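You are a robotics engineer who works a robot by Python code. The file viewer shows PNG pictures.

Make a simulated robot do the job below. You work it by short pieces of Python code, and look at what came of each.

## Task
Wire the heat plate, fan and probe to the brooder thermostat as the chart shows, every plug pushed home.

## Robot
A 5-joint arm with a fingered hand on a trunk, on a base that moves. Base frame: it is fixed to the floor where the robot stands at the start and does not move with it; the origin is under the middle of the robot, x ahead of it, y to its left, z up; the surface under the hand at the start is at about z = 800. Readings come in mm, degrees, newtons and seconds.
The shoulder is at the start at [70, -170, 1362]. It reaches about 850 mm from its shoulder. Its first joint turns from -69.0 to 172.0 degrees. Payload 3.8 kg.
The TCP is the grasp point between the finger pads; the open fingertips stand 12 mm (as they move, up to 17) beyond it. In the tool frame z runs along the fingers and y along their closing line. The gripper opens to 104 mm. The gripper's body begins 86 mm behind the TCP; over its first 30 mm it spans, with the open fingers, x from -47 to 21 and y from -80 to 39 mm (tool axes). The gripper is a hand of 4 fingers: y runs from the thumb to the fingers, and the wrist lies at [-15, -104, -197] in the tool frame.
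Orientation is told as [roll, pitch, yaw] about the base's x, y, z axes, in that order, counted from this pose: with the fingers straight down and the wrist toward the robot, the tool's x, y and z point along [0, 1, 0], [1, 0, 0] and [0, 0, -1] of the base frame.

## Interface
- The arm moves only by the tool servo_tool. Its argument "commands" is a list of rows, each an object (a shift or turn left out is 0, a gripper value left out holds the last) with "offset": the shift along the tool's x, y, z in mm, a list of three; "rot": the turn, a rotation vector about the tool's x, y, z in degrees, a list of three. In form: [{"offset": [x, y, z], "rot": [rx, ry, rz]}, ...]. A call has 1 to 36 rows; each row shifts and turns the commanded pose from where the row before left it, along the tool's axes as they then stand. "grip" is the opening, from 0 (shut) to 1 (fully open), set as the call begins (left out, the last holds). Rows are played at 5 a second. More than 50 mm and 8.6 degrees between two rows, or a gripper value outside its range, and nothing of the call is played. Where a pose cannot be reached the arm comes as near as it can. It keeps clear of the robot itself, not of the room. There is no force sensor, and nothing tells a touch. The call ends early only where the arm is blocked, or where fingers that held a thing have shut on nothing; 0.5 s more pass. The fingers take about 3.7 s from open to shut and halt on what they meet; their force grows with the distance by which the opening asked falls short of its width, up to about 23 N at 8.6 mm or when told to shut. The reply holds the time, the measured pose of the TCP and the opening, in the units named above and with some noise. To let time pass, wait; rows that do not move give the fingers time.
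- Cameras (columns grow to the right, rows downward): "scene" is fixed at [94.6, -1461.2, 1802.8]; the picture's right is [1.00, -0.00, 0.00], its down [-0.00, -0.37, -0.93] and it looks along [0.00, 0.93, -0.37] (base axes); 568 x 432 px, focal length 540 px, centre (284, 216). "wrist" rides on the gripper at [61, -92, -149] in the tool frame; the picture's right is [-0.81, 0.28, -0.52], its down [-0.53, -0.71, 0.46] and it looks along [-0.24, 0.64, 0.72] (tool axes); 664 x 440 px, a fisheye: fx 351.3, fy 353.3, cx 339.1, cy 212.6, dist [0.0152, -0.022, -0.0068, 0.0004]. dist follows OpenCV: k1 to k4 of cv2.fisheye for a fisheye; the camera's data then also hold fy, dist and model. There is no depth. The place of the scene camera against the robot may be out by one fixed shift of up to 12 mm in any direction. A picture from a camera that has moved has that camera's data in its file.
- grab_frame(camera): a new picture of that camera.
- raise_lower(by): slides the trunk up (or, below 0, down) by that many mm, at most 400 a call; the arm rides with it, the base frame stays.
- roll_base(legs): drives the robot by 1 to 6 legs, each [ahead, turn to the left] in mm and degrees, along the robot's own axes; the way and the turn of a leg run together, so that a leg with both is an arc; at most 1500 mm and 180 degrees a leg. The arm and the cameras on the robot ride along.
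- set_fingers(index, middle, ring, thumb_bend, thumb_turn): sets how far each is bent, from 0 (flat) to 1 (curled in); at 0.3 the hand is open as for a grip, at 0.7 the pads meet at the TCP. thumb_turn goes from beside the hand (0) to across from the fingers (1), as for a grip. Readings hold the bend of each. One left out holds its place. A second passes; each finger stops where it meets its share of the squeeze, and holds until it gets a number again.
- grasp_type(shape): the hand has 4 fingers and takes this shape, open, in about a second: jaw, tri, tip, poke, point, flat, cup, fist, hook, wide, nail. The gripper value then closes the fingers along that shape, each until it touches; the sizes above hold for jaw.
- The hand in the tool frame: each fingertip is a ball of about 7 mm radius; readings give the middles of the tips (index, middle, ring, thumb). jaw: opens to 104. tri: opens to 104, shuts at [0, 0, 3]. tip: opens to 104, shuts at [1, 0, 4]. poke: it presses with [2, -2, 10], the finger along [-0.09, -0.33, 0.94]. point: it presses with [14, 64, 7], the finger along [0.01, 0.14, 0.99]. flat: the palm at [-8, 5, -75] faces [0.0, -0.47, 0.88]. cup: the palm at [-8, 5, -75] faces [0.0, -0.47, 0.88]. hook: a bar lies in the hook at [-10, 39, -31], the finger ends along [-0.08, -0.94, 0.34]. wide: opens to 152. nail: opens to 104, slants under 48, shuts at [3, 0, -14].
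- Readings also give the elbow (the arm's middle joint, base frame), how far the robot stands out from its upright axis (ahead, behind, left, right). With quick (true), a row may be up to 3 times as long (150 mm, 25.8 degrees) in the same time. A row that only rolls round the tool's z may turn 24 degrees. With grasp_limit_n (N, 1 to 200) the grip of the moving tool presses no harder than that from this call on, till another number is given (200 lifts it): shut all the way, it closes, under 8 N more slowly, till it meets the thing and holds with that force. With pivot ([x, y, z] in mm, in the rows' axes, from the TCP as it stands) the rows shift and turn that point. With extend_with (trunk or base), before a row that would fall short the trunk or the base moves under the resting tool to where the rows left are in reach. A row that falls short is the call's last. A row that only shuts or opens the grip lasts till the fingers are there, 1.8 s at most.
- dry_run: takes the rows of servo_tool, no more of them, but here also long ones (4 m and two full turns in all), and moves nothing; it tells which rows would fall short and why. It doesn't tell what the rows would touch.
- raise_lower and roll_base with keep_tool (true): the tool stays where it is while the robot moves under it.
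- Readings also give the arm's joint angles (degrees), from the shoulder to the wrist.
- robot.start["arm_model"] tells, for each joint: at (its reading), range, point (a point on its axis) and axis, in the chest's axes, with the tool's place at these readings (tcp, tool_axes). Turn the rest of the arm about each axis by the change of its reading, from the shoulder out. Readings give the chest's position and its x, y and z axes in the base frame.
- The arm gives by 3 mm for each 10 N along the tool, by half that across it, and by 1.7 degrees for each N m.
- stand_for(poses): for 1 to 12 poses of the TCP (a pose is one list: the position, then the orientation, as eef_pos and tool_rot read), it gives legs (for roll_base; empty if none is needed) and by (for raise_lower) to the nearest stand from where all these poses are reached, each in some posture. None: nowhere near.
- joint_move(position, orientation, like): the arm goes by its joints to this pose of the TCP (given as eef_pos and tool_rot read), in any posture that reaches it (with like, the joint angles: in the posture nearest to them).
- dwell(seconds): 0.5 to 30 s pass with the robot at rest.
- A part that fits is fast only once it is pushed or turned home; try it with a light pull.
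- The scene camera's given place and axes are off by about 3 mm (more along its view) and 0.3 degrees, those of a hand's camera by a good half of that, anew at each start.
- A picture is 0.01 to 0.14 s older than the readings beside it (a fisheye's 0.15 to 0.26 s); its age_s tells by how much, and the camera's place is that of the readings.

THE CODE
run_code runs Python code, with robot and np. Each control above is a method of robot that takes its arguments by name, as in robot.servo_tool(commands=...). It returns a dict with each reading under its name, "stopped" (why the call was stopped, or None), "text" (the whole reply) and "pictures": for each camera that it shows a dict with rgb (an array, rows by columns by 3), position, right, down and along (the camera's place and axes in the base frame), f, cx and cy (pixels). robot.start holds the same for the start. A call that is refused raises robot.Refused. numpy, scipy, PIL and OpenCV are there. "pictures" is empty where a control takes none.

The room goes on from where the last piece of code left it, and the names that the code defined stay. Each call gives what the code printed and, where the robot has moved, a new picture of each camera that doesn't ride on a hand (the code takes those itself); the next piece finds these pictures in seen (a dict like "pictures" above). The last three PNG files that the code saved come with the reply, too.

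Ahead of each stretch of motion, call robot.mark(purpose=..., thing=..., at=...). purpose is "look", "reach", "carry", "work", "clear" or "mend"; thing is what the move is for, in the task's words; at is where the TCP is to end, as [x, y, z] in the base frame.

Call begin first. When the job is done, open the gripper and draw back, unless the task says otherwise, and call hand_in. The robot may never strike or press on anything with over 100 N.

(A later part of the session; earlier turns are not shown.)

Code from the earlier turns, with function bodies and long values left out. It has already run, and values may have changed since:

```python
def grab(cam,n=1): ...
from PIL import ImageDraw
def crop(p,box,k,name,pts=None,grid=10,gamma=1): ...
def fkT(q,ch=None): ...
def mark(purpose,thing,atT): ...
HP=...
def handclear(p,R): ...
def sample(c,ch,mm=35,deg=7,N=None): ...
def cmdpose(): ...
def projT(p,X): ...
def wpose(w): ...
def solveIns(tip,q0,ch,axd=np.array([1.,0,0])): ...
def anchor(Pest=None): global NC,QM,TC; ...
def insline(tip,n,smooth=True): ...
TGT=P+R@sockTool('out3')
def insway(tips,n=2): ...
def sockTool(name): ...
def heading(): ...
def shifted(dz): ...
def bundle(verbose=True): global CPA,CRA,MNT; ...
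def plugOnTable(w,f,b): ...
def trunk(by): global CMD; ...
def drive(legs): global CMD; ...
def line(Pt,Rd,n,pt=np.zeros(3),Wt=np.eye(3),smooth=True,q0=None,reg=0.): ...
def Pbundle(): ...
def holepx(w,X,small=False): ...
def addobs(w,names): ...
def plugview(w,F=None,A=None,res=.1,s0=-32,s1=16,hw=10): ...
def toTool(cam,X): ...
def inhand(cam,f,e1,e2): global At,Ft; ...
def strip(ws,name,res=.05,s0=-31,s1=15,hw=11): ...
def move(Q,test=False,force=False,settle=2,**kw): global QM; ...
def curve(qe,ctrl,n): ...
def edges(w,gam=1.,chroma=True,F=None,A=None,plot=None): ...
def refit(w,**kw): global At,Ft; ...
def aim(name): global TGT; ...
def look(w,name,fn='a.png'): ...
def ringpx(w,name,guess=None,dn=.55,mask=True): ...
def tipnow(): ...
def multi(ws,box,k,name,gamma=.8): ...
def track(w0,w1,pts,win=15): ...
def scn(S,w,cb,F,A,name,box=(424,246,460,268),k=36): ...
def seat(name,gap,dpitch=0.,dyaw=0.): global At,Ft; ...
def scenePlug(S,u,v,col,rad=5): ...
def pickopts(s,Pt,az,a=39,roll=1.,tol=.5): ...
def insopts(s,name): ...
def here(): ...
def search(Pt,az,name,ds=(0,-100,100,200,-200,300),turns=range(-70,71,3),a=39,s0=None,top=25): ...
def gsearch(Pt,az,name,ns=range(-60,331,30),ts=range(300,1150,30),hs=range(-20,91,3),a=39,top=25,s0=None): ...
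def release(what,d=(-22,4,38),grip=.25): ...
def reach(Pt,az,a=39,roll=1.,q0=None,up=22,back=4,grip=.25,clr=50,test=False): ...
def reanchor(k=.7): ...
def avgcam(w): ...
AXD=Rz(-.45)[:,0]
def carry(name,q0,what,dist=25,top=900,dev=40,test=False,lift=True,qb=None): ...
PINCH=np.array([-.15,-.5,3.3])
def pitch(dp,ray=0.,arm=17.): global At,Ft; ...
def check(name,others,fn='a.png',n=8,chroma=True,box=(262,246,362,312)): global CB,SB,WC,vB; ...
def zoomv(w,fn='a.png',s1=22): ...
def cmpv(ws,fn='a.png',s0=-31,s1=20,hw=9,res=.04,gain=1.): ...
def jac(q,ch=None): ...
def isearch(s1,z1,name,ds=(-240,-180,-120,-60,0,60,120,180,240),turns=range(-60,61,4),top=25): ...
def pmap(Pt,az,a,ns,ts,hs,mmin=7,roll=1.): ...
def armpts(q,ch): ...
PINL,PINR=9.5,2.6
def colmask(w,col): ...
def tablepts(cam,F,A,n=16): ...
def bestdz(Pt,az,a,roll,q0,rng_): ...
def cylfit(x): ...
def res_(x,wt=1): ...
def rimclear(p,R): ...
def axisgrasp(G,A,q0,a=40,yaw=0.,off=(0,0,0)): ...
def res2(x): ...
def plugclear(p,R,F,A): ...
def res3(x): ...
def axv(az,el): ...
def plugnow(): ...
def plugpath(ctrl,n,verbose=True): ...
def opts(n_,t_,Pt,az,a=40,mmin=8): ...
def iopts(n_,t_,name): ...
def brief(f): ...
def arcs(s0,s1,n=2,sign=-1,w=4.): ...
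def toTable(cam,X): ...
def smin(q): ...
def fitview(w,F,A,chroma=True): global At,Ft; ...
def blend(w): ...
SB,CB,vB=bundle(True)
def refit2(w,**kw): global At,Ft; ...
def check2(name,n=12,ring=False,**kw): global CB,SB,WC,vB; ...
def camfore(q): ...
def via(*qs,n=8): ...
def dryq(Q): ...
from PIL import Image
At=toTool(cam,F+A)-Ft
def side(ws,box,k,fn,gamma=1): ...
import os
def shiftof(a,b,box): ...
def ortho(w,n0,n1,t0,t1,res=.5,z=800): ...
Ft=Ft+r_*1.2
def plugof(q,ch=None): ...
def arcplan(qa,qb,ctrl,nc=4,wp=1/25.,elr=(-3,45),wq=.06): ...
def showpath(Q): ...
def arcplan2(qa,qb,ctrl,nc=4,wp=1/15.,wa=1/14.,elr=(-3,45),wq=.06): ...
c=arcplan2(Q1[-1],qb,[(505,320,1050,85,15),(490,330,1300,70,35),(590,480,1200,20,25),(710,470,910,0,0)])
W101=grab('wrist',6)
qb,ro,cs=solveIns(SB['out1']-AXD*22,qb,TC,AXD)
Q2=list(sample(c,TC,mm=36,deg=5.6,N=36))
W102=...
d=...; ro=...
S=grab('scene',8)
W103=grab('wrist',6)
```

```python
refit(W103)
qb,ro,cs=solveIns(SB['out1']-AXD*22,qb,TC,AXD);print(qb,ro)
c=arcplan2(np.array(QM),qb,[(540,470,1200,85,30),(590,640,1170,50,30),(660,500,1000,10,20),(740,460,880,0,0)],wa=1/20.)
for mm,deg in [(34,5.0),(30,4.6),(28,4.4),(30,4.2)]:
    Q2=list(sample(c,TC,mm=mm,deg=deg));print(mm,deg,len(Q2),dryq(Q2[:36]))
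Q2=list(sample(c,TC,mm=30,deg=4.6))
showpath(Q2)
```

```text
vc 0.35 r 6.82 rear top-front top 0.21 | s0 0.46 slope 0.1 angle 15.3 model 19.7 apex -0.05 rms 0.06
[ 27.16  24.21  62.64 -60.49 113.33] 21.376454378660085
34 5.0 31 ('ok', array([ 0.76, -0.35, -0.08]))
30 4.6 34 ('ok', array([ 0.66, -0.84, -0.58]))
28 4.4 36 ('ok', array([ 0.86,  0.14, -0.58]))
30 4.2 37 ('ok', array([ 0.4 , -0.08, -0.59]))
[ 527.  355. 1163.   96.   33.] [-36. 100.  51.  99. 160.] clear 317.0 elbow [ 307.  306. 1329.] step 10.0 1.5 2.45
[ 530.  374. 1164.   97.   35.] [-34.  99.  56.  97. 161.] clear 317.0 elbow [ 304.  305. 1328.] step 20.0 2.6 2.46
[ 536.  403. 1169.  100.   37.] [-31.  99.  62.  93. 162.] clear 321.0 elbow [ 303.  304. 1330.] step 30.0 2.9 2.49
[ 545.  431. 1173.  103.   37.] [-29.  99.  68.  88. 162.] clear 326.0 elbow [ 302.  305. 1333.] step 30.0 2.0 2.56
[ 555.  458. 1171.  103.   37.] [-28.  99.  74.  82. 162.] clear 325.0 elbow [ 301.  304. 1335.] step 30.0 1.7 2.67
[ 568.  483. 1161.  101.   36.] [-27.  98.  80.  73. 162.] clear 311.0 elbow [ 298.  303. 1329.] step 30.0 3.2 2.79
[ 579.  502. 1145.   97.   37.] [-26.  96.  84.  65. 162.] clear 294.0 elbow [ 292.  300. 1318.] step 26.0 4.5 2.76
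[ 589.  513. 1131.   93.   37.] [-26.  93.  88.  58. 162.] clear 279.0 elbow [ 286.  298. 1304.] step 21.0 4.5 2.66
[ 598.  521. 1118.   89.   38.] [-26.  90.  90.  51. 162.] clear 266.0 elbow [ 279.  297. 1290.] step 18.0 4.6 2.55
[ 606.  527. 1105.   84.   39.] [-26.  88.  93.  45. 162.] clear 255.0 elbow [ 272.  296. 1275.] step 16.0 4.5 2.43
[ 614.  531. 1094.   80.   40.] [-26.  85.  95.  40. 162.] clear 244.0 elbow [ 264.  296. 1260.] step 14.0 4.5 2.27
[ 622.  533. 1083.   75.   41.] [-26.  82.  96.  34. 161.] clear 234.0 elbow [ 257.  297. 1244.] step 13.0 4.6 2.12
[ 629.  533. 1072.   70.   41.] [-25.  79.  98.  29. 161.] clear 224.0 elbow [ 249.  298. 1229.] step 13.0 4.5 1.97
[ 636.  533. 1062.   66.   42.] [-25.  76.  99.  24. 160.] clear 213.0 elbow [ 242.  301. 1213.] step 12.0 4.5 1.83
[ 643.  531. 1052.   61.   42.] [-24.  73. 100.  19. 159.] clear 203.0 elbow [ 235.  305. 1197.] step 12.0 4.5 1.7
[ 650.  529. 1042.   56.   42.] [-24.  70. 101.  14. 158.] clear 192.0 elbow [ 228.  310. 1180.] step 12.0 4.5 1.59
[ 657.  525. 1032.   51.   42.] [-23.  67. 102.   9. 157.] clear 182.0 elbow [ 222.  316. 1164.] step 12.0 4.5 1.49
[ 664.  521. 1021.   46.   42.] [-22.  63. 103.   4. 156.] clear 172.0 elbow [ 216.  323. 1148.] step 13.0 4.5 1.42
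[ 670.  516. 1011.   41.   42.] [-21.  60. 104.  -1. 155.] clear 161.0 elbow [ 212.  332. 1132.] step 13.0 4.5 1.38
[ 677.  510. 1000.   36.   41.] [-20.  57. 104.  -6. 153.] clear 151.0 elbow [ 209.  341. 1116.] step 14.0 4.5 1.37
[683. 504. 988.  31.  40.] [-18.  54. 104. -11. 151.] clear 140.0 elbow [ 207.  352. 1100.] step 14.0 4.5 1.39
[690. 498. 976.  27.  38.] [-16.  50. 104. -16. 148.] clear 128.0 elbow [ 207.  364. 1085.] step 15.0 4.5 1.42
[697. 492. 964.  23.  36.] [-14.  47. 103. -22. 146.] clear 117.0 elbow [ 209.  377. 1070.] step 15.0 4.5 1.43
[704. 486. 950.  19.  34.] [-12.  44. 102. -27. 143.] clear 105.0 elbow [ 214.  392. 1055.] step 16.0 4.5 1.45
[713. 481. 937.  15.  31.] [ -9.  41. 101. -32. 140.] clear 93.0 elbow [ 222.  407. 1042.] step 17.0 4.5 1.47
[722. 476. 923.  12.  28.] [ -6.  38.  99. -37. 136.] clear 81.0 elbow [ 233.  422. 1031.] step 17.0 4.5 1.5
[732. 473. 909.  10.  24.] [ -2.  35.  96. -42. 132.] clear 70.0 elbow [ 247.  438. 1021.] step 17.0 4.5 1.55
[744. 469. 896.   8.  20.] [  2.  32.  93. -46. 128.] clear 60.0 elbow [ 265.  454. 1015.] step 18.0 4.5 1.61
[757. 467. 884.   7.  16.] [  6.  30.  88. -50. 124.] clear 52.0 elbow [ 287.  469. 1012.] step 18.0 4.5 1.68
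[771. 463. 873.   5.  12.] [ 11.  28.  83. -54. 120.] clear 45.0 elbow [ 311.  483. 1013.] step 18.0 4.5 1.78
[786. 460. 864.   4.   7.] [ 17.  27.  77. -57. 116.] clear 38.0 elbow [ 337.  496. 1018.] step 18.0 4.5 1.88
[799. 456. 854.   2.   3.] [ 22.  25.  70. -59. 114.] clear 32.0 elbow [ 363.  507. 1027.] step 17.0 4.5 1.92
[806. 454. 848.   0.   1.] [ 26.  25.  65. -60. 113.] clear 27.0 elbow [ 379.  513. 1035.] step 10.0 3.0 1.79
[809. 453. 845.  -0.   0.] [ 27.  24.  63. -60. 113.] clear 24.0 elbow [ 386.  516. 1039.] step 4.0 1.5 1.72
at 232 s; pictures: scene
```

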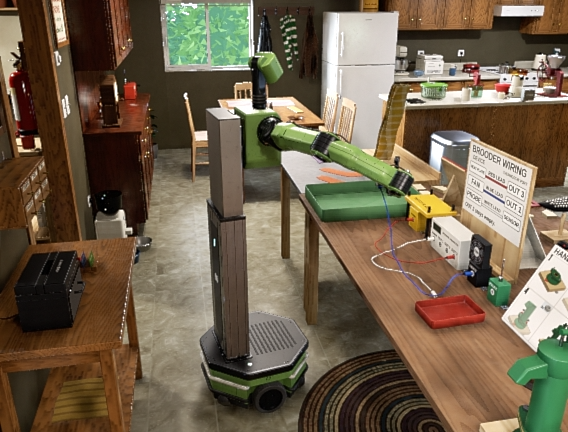

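```python
Q2=list(sample(c,TC,mm=23,deg=4.8,N=36));d=dryq(Q2);print(d)
if d[0]=='ok':
    mark('carry','blue lead plug to OUT 1',fkT(qb,TC)[0])
    move(Q2)
    W104=grab('wrist',2);W104=grab('wrist',8)
    edges(W104)
    cmpv([W101,W104])
    Image.fromarray(W104['rgb']).resize((1328,880),Image.LANCZOS).save('b.png')
    S=grab('scene',8);crop(S,(350,200,520,340),7,'c.png',grid=10,gamma=.8)
```

```text
('ok', array([ 0.66, -0.84, -0.58]))
  offset model [-0.6   0.47  0.2  -0.01 -0.   -0.01] rest [ 1.   -0.28  0.84 -0.04 -0.03  0.12]
t 239.2 stop None tcpT [805.37 449.98 849.49] (read [ 0.83  1.27 -0.99] ) w 8.3 q [ 27.2  24.1  62.3 -60.  113.5] chestT [ 102.76  784.36 1301.6 ] trunk 187.0 hT 8.87
  tilt [-0.01  0.02] tips [1.1, 11.4, 3.5] [0.1, -11.1, 3.8] []
  minus want: cam [-1.1  -0.18  0.59] eef [-0.27  1.08 -0.4 ] fk [ 0.71  0.72 -1.21] rot [ 0.24 -0.11 -0.05] dq [ 0.04 -0.11 -0.34  0.49  0.17]
vc 0.35 r 6.92 rear top-front top -0.31 | s0 0.10 slope 0.2 angle 16.6 model 19.7 apex -0.25 rms 0.07
at 239 s; pictures: scene, a.png, b.png, c.png
```

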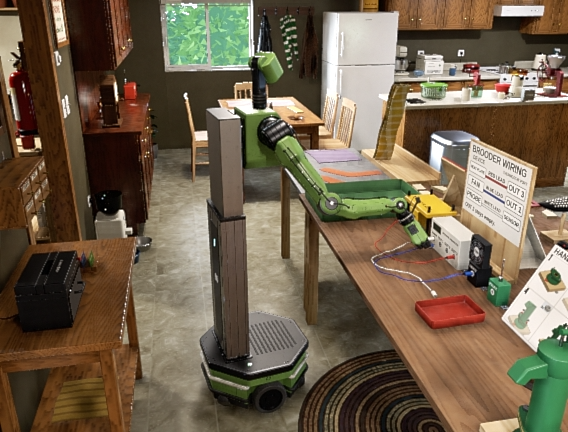

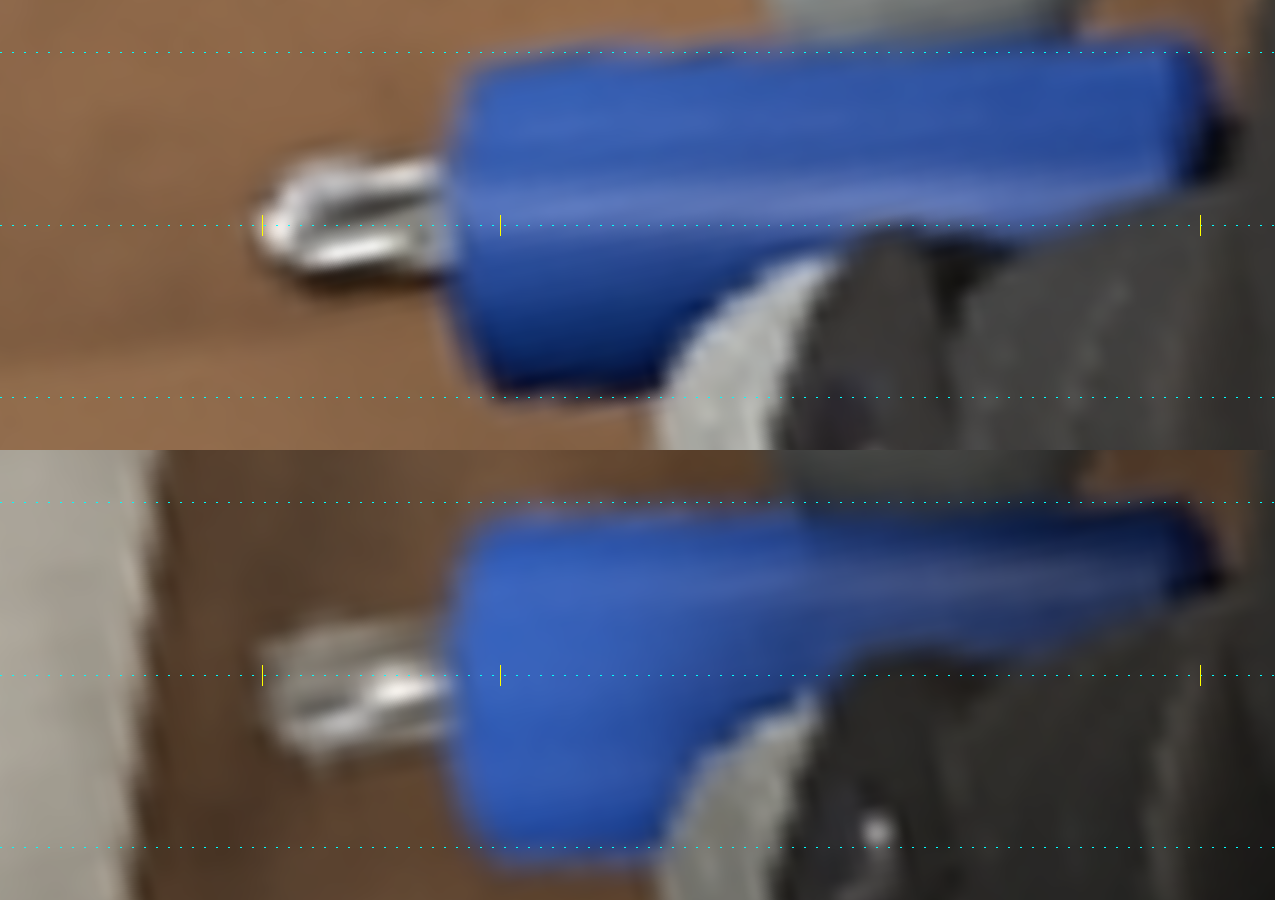

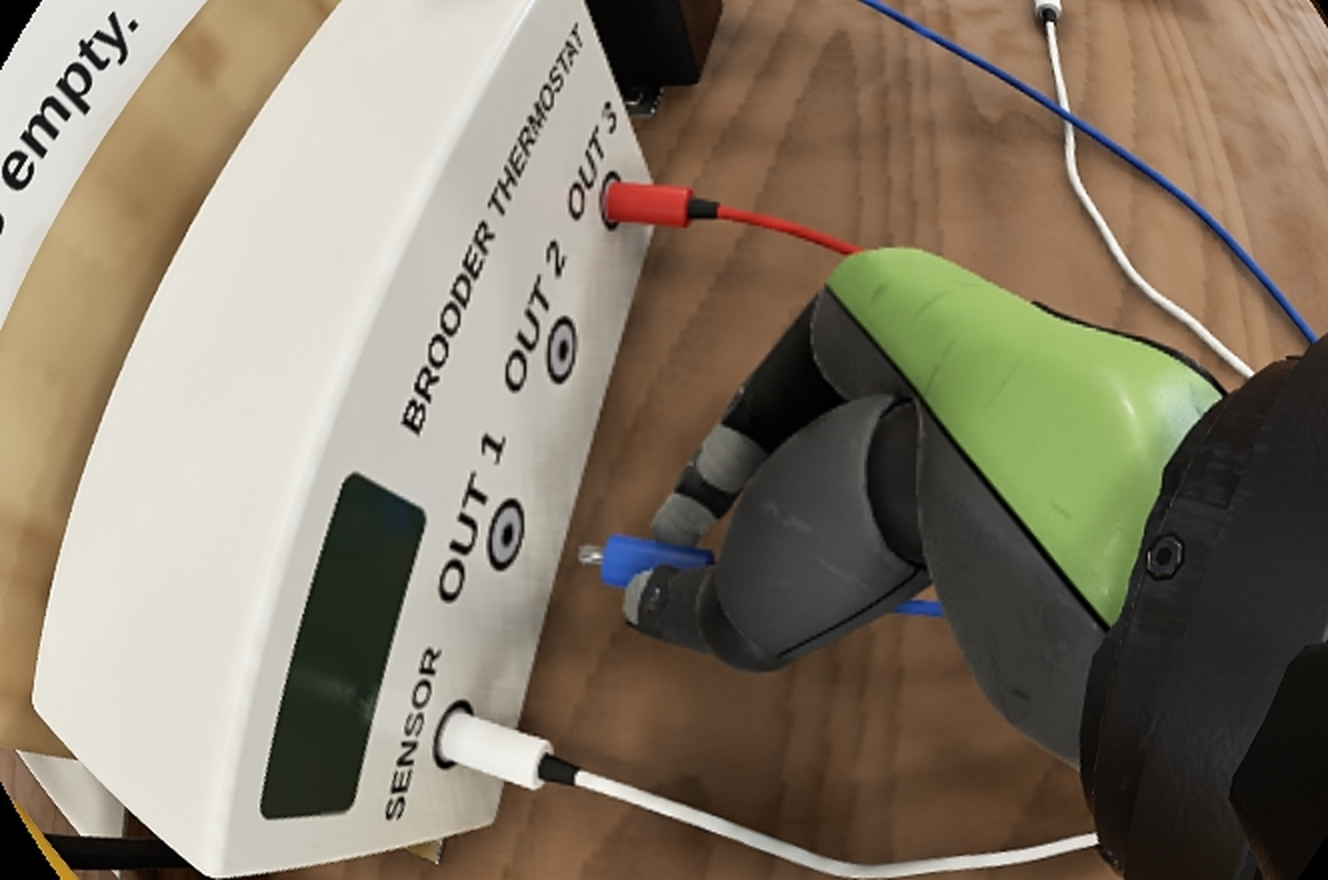

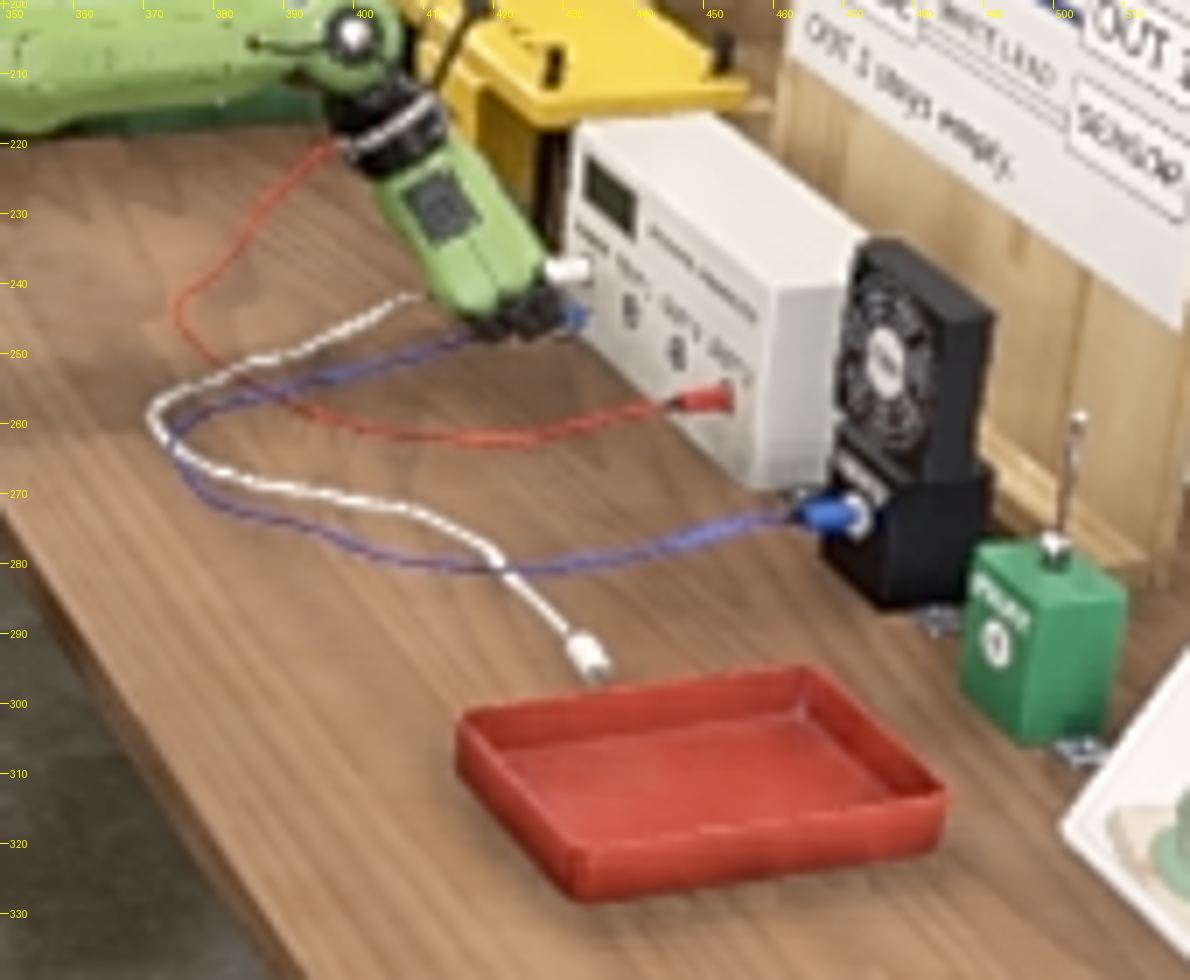

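```python
refit(W104);refit2(W104);refit(W104)
print(Ft,At,Ft+At*((PINCH-Ft)@At),(Ft-PINCH)@At)
addobs(W104,['out1','out2'])
SB,CB,vB=bundle(False);print(SB['out1'])
aim('out1');print(TGT)
S=grab('scene',16)
st=sockTool('out1');Rm=wpose(W104)[1]
print(projT(S,SB['out1']),projT(S,SB['out2']))
pts=np.array([Ft+At*s for s in (9.5,0,-5,-28,-38,-60)])
crop(S,(414,232,456,260),28,'a.png',pts=np.vstack([projT(S,SB['out1']+(pts-st)@Rm.T),projT(S,SB['out1']),projT(S,SB['out2'])])+[.4,0],grid=5,gamma=.8)
```

```text
vc 0.35 r 6.92 rear top-front top -0.31 | s0 0.10 slope 0.2 angle 16.6 model 19.7 apex -0.25 rms 0.07
vc -0.00 r 6.91 rear top-front top -0.06 | s0 0.28 slope 0.7 angle 17.3 model 19.6 apex 0.01 rms 0.07
  top [-6.84 -6.84 -6.89 -6.95 -6.96 -6.8  -6.82]
vc 0.03 r 6.98 rear top-front top -0.00 | s0 0.24 slope 0.4 angle 17.5 model 19.7 apex -0.01 rms 0.06
[11.46 -1.11 15.88] [ 0.77 -0.01  0.64] [-1.61 -1.03  5.05] 16.96417724796466
{'out1': [253.4, 267.1], 'out2': [281.2, 174.7]}
cost 119.5 z 844.74 slope deg 0.34 mount [-0.95 -0.17  0.53 -0.2  -0.02 -0.08] last cam shift [ 0.18  0.27 -0.58] [0.27 0.2  0.36]
[857.12 452.28 844.74]
socket minus tip [23.14 -0.85 -0.01] axis [ 0.    0.79 -0.01]
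[858.04 452.27 844.58]
[439.01 244.01] [445.62 250.  ]
at 239 s; pictures: a.png
```

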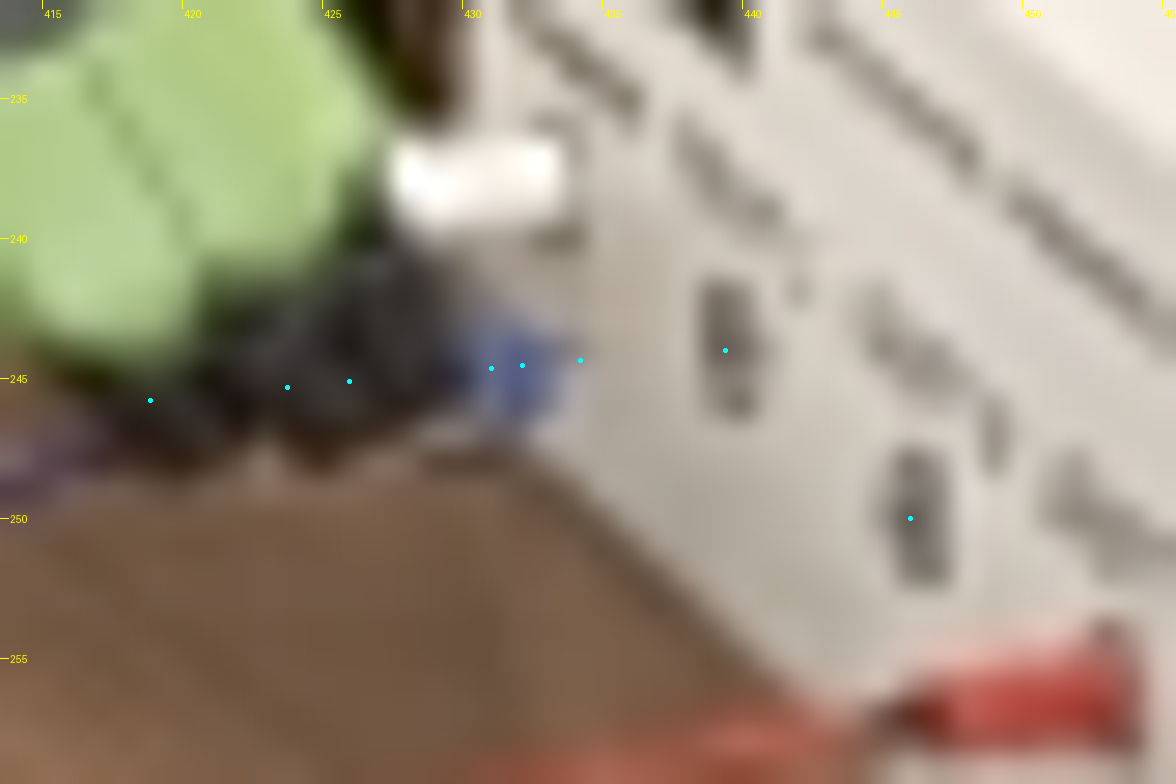

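```python
pitch(2.5,.9)
aim('out1')
mark('carry','blue lead plug to OUT 1',TGT-AXD*(PINL+17))
Q=insway([(TGT-AXD*15,1),(TGT-AXD*4,2),(TGT-AXD*1.5,1)])
Q=insline(TGT-AXD*1.5,5)
move(Q)
W105=grab('wrist',8);refit(W105)
WC=check('out1',['out2'])
S=grab('scene',16)
st=sockTool('out1');Rm=wpose(WC)[1]
pts=np.array([Ft+At*s for s in (9.5,0,-5,-28,-38,-60)])
crop(S,(414,232,456,260),28,'b.png',pts=np.vstack([projT(S,SB['out1']+(pts-st)@Rm.T),projT(S,SB['out2'])])+[.5,0],grid=5,gamma=.8)
cmpv([W104,WC],'c.png')
```

```text
socket minus tip [23.08 -0.88 -0.24] axis [-0.06  1.15  2.46]
  offset model [ 0.12  0.24 -0.1  -0.01 -0.   -0.01] rest [ 0. -0.  0. -0. -0.  0.]
t 240.8 stop None tcpT [826.94 449.4  850.17] (read [ 0.36  0.76 -0.17] ) w 8.5 q [ 34.5  23.1  51.9 -59.4 111.2] chestT [ 102.55  784.3  1301.6 ] trunk 187.0 hT 8.87
  tilt [0.01 0.02] tips [1.1, 11.4, 3.5] [-0.4, -10.7, 2.8] []
  minus want: cam [-1.24 -0.37  0.46] eef [-0.88  0.4   0.29] fk [-1.19 -0.1  -2.65] rot [0.   0.3  0.12] dq [-0.04 -0.04 -0.35  0.17 -0.22]
vc -0.22 r 6.95 rear top-front top 0.09 | s0 0.23 slope -0.4 angle 16.7 model 17.2 apex 0.17 rms 0.04
vc -0.04 r 6.95 rear top-front top -0.07 | s0 0.01 slope -0.4 angle 17.1 model 17.2 apex 0.00 rms 0.05
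{'out2': [308.8, 178.1]}
cost 120.3 z 844.74 slope deg 0.34 mount [-0.94 -0.19  0.56 -0.2  -0.02 -0.08] last cam shift [-0.28 -0.15 -0.39] [0.23 0.2  0.36]
socket minus tip [1.98 0.73 0.21] along b 0.72
at 241 s; pictures: scene, a.png, b.png, c.png
```

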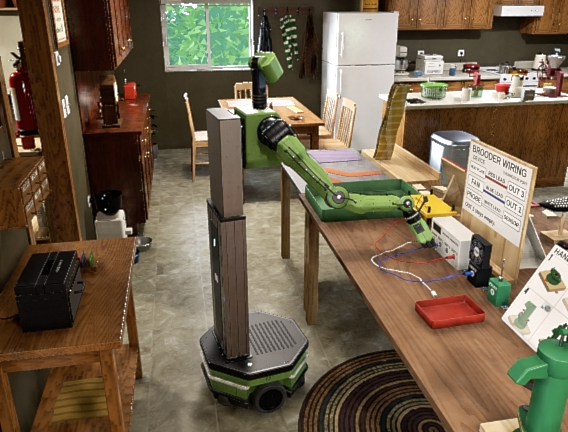

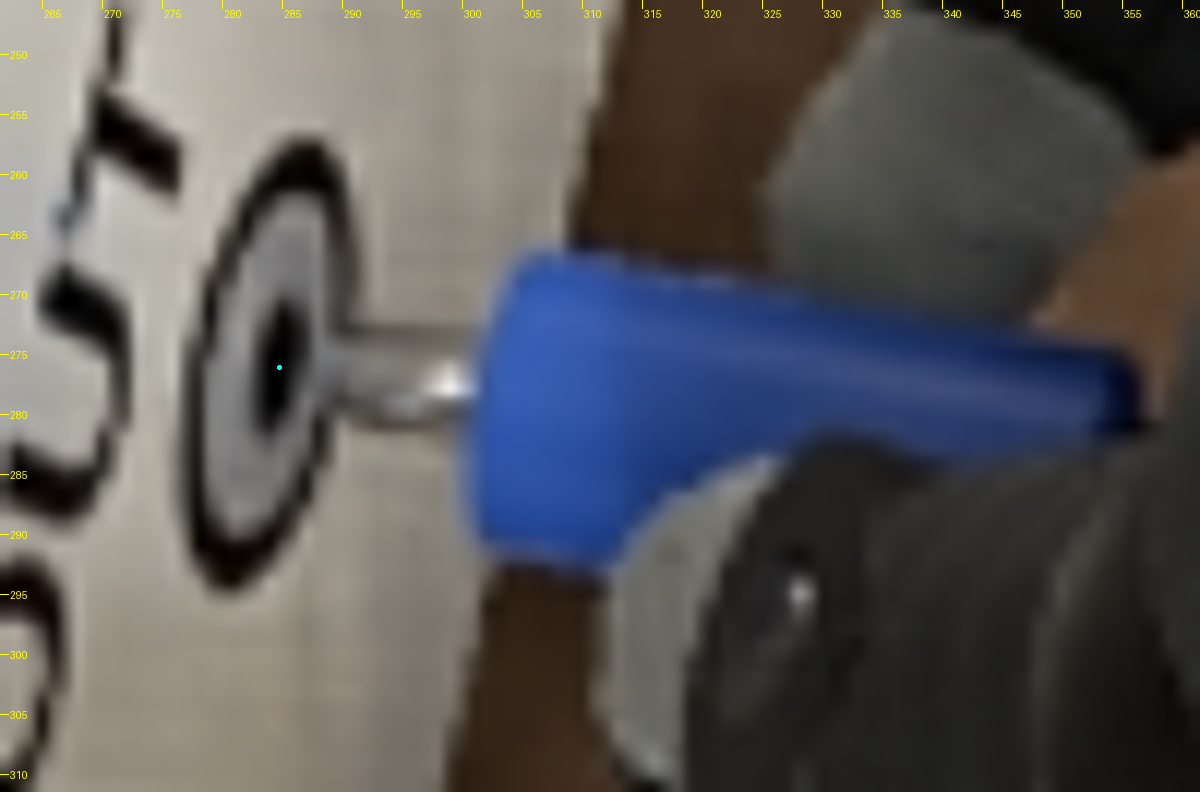

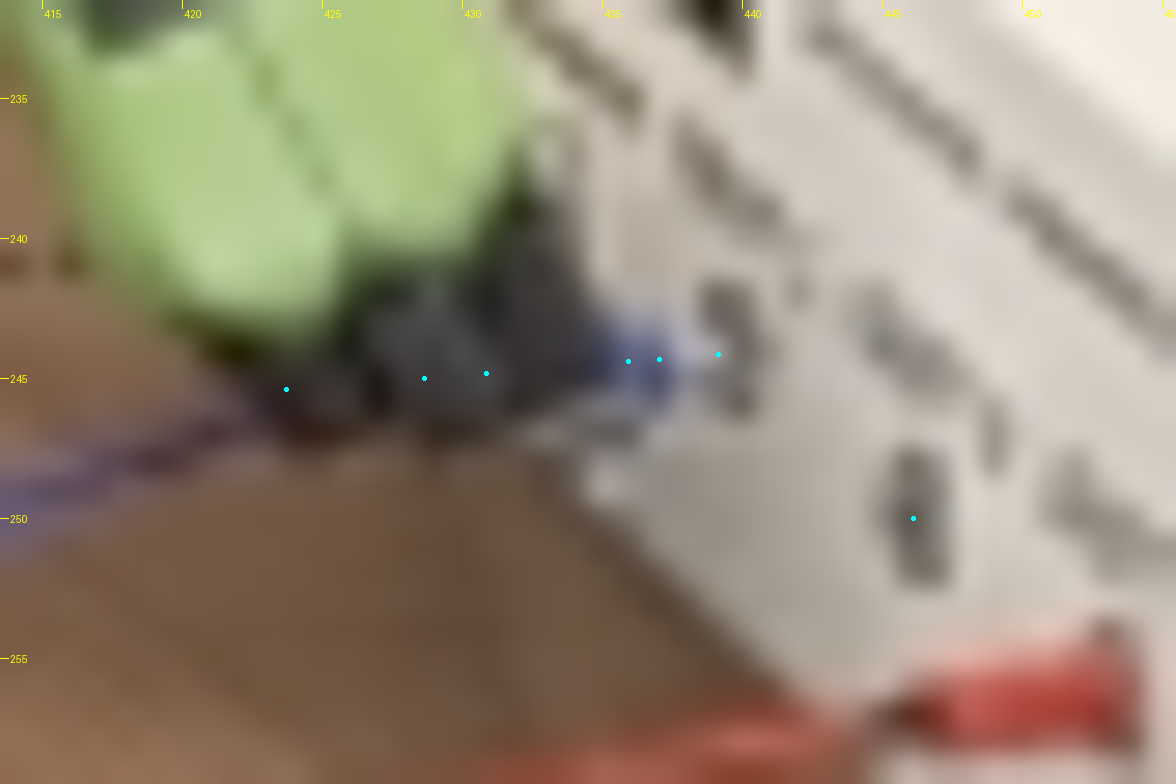

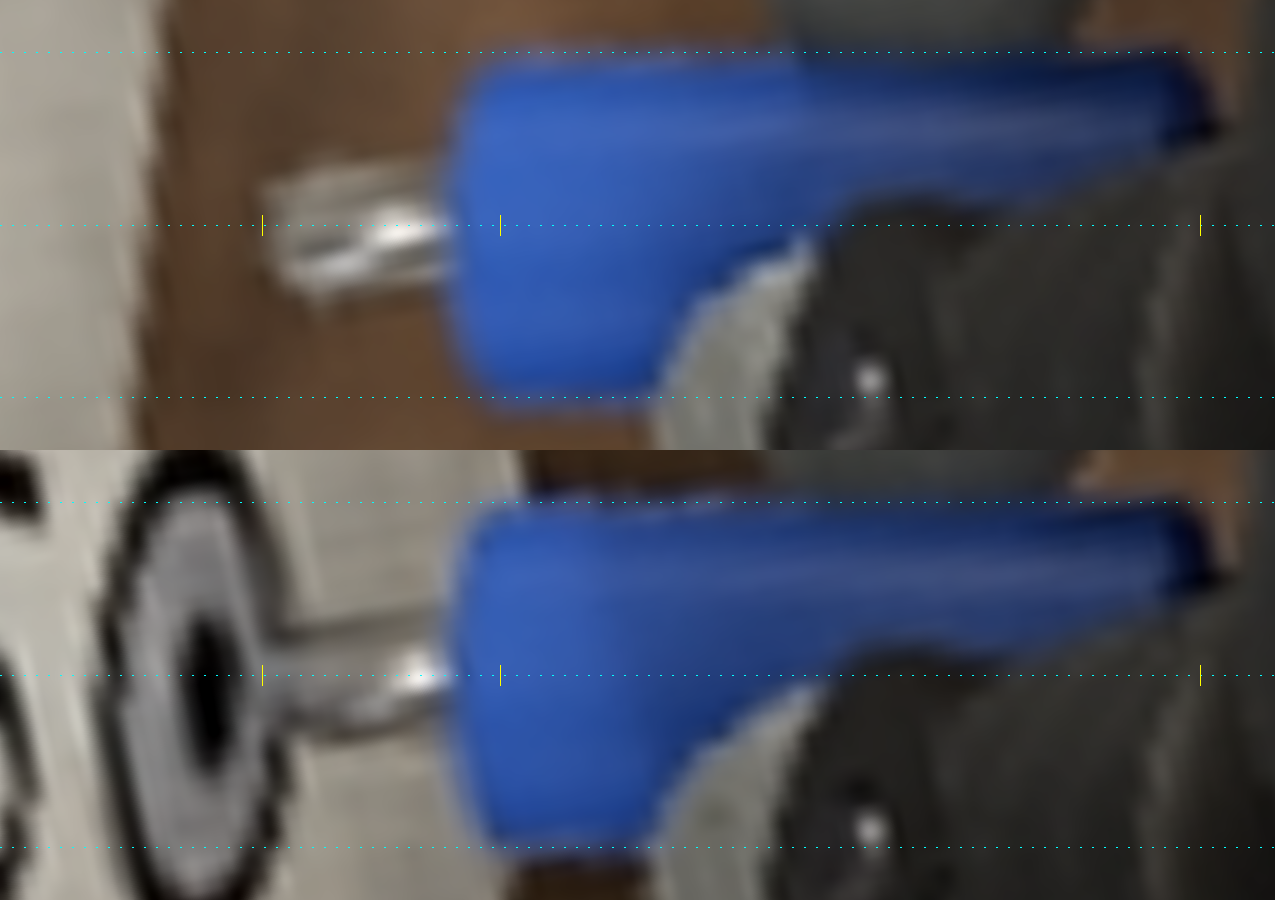

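```python
aim('out1');TGT=TGT+np.array([0,-.2,.1])
mark('work','push blue plug into OUT 1',TGT-AXD*17)
Q=insway([(TGT+AXD*.3,2),(TGT+AXD*5.7,3)])
move(Q)
W106=grab('wrist',8);edges(W106)
WC=check('out1',['out2'])
cmpv([W105,WC],'c.png')
```

```text
socket minus tip [1.98 0.73 0.21] axis [-0.   -0.12 -0.27]
  offset model [ 0.14  0.18 -0.08 -0.01  0.   -0.01] rest [ 0. -0.  0. -0. -0.  0.]
t 242.6 stop None tcpT [832.52 448.9  849.88] (read [ 1.76  1.48 -0.78] ) w 8.4 q [ 36.6  22.8  48.6 -58.1 110.5] chestT [ 102.35  784.85 1301.8 ] trunk 187.0 hT 8.86
  tilt [0.03 0.  ] tips [1.3, 10.4, 3.5] [-0.2, -9.8, 3.2] []
  minus want: cam [-3.35 -1.19 -0.15] eef [-1.6   0.29 -0.93] fk [-1.56  0.4  -2.27] rot [-0.14  0.29 -0.02] dq [-0.11 -0.06 -0.1  -0.11 -0.07]
vc 0.21 r 6.92 rear top-front top -0.38 | s0 -0.51 slope -0.5 angle 13.2 model 17.2 apex -0.97 rms 0.09
vc 0.21 r 6.91 rear top-front top -0.41 | s0 -0.58 slope -0.5 angle 14.0 model 17.2 apex -0.96 rms 0.09
{'out2': [318.0, 179.1]}
cost 120.3 z 844.74 slope deg 0.34 mount [-0.94 -0.19  0.57 -0.2  -0.02 -0.08] last cam shift [-0.09  0.24 -0.05] [0.22 0.19 0.36]
socket minus tip [-3.78  0.75  0.15] along b 0.7
at 243 s; pictures: scene, a.png, c.png
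```

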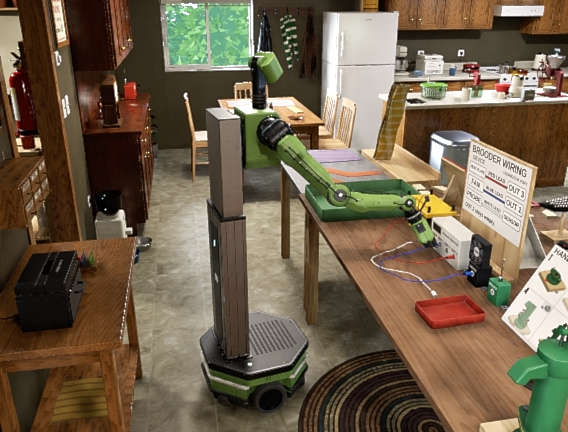

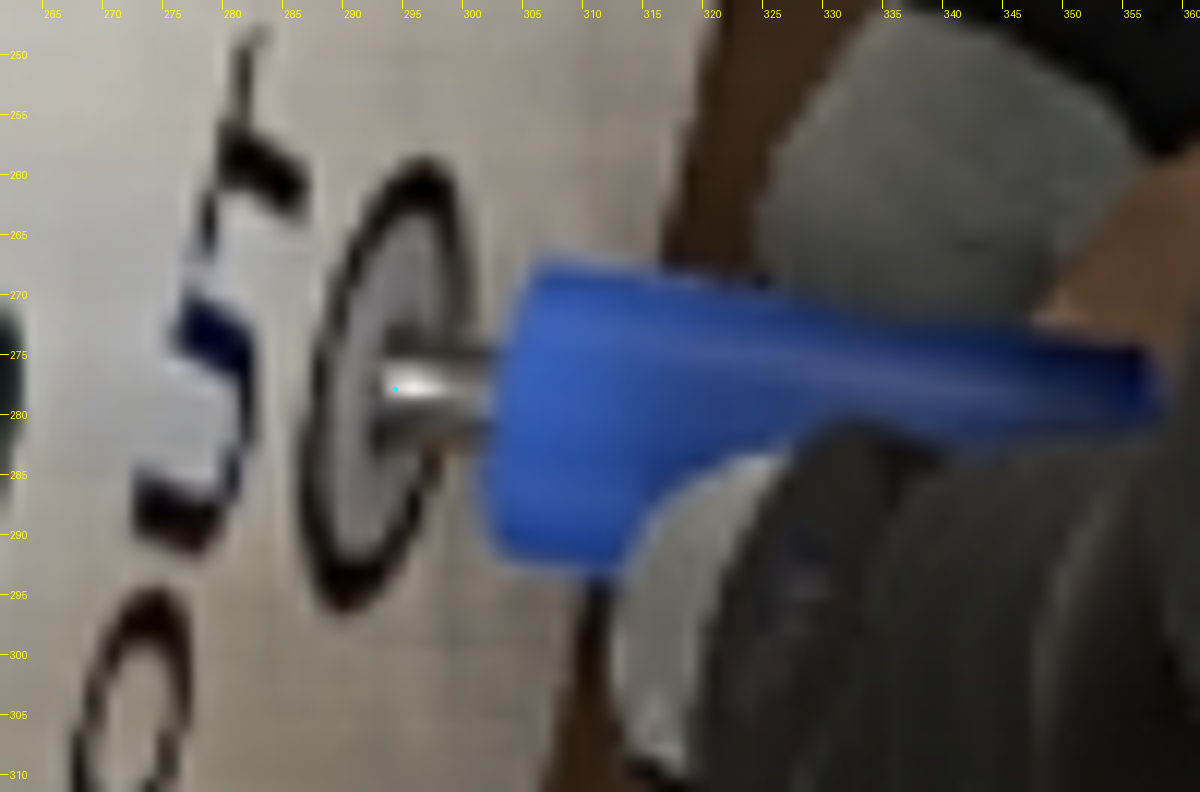

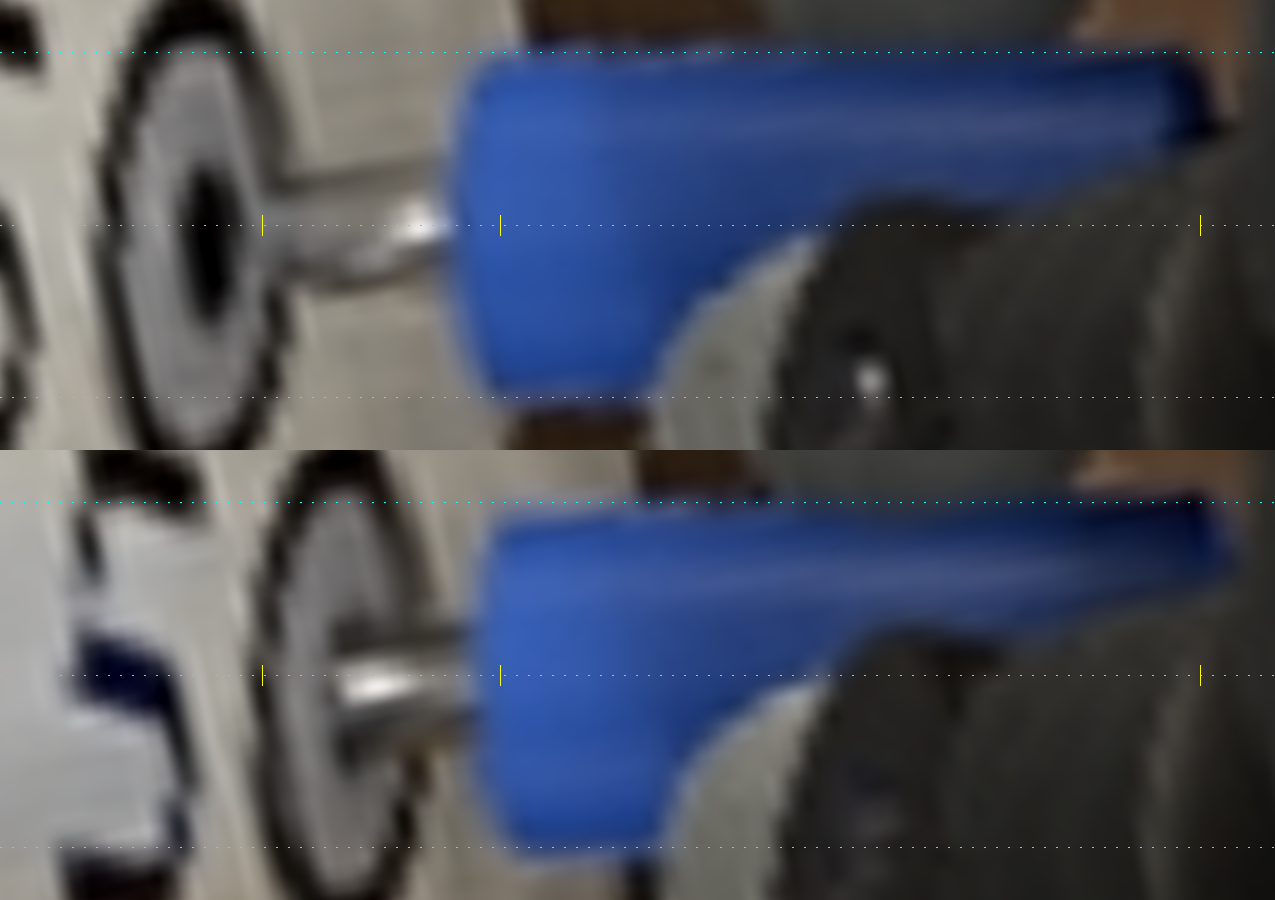

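```python
Sprev=S;im0=np.array(Image.open('b.png'))
S=grab('scene',16)
st=sockTool('out1');Rm=wpose(WC)[1]
pts=np.array([Ft+At*s for s in (9.5,0,-5,-28,-38,-60,-80)])
crop(S,(414,232,456,260),28,'b.png',pts=np.vstack([projT(S,SB['out1']+(pts-st)@Rm.T),projT(S,SB['out2'])])+[.5,0],grid=5,gamma=.8)
Image.fromarray(np.vstack([im0[200:700],np.array(Image.open('b.png'))[200:700]])).save('b.png')
side([W105,WC],(270,230,500,340),3,'a.png',.7);os.remove('t.png')
cmpv([W105,WC],'c.png',s0=-36,s1=14,gain=2.2)
```

```text
at 243 s; pictures: b.png, a.png, c.png
```

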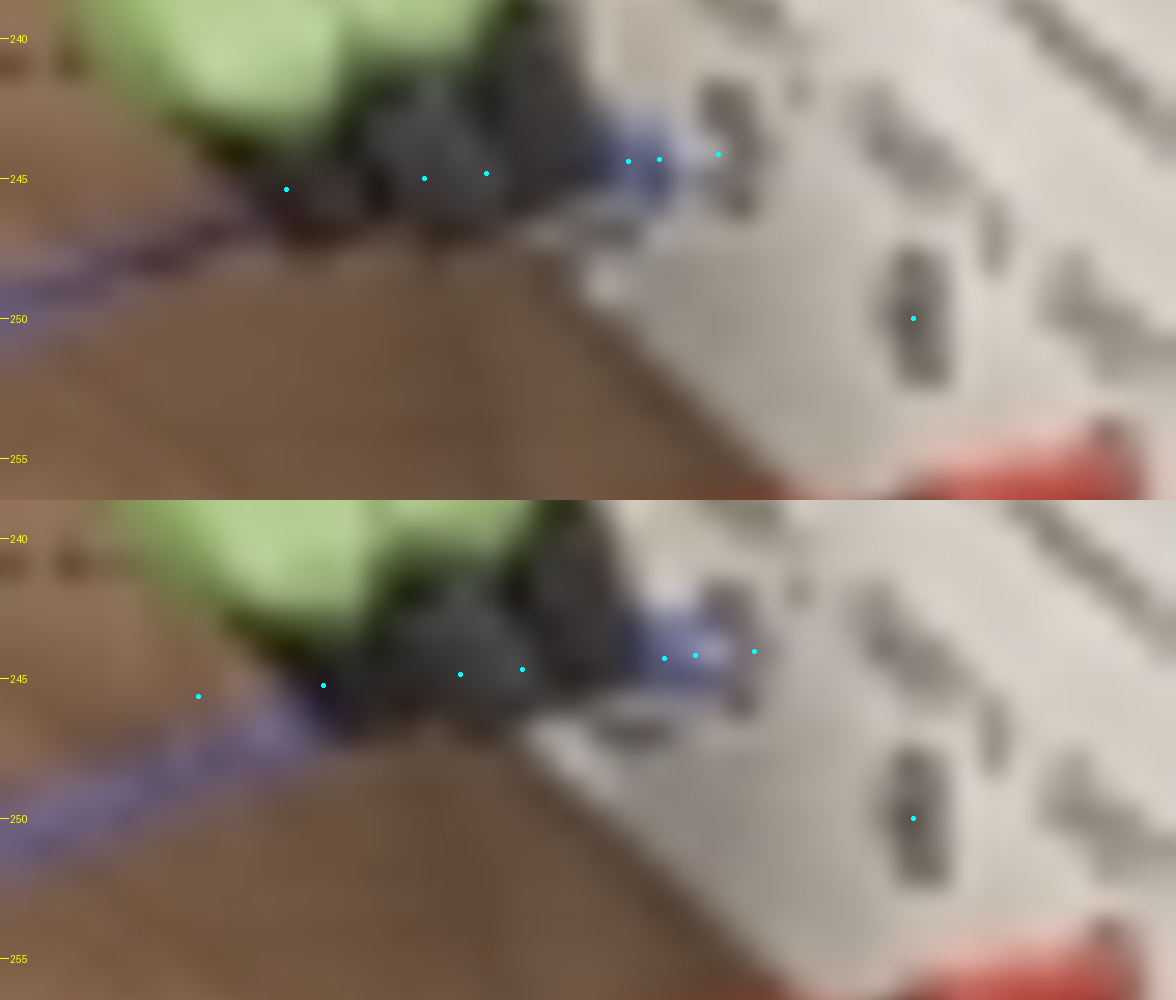

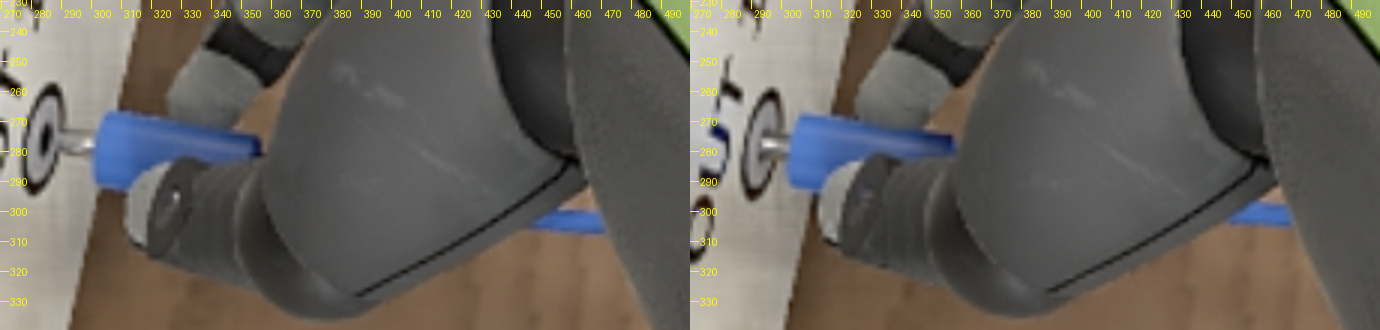

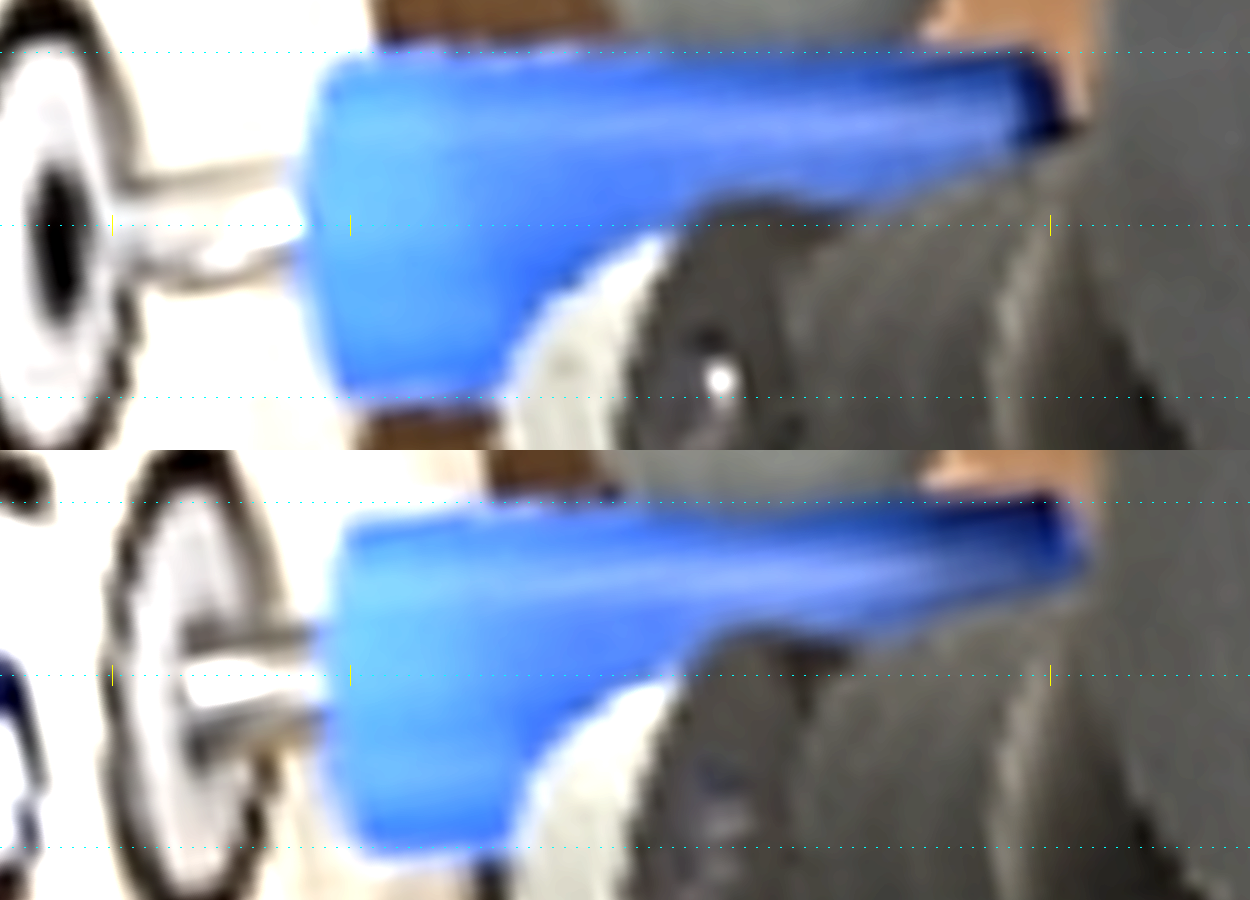

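```python
names=[f'W{i}' for i in range(72,107) if f'W{i}' in globals()]
print(names)
ims=[]
for nme in names:
    w=globals()[nme]
    I=Image.fromarray((255*(w['rgb']/255.)**.75).astype(np.uint8)).crop((280,245,365,320)).resize((255,225),Image.BICUBIC)
    d=ImageDraw.Draw(I);d.text((2,2),nme,fill='yellow');d.line([100,(281-245)*3,255,(281-245)*3],fill=(0,255,255));ims.append(np.array(I))
while len(ims)%6: ims.append(ims[0]*0)
Image.fromarray(np.vstack([np.hstack(ims[i:i+6]) for i in range(0,len(ims),6)])).save('a.png')
```

```text
['W72', 'W73', 'W74', 'W75', 'W76', 'W77', 'W78', 'W79', 'W80', 'W81', 'W82', 'W83', 'W84', 'W85', 'W86', 'W87', 'W88', 'W89', 'W90', 'W91', 'W92', 'W93', 'W94', 'W95', 'W96', 'W97', 'W98', 'W99', 'W100', 'W101', 'W102', 'W103', 'W104', 'W105', 'W106']
at 243 s; pictures: a.png
```

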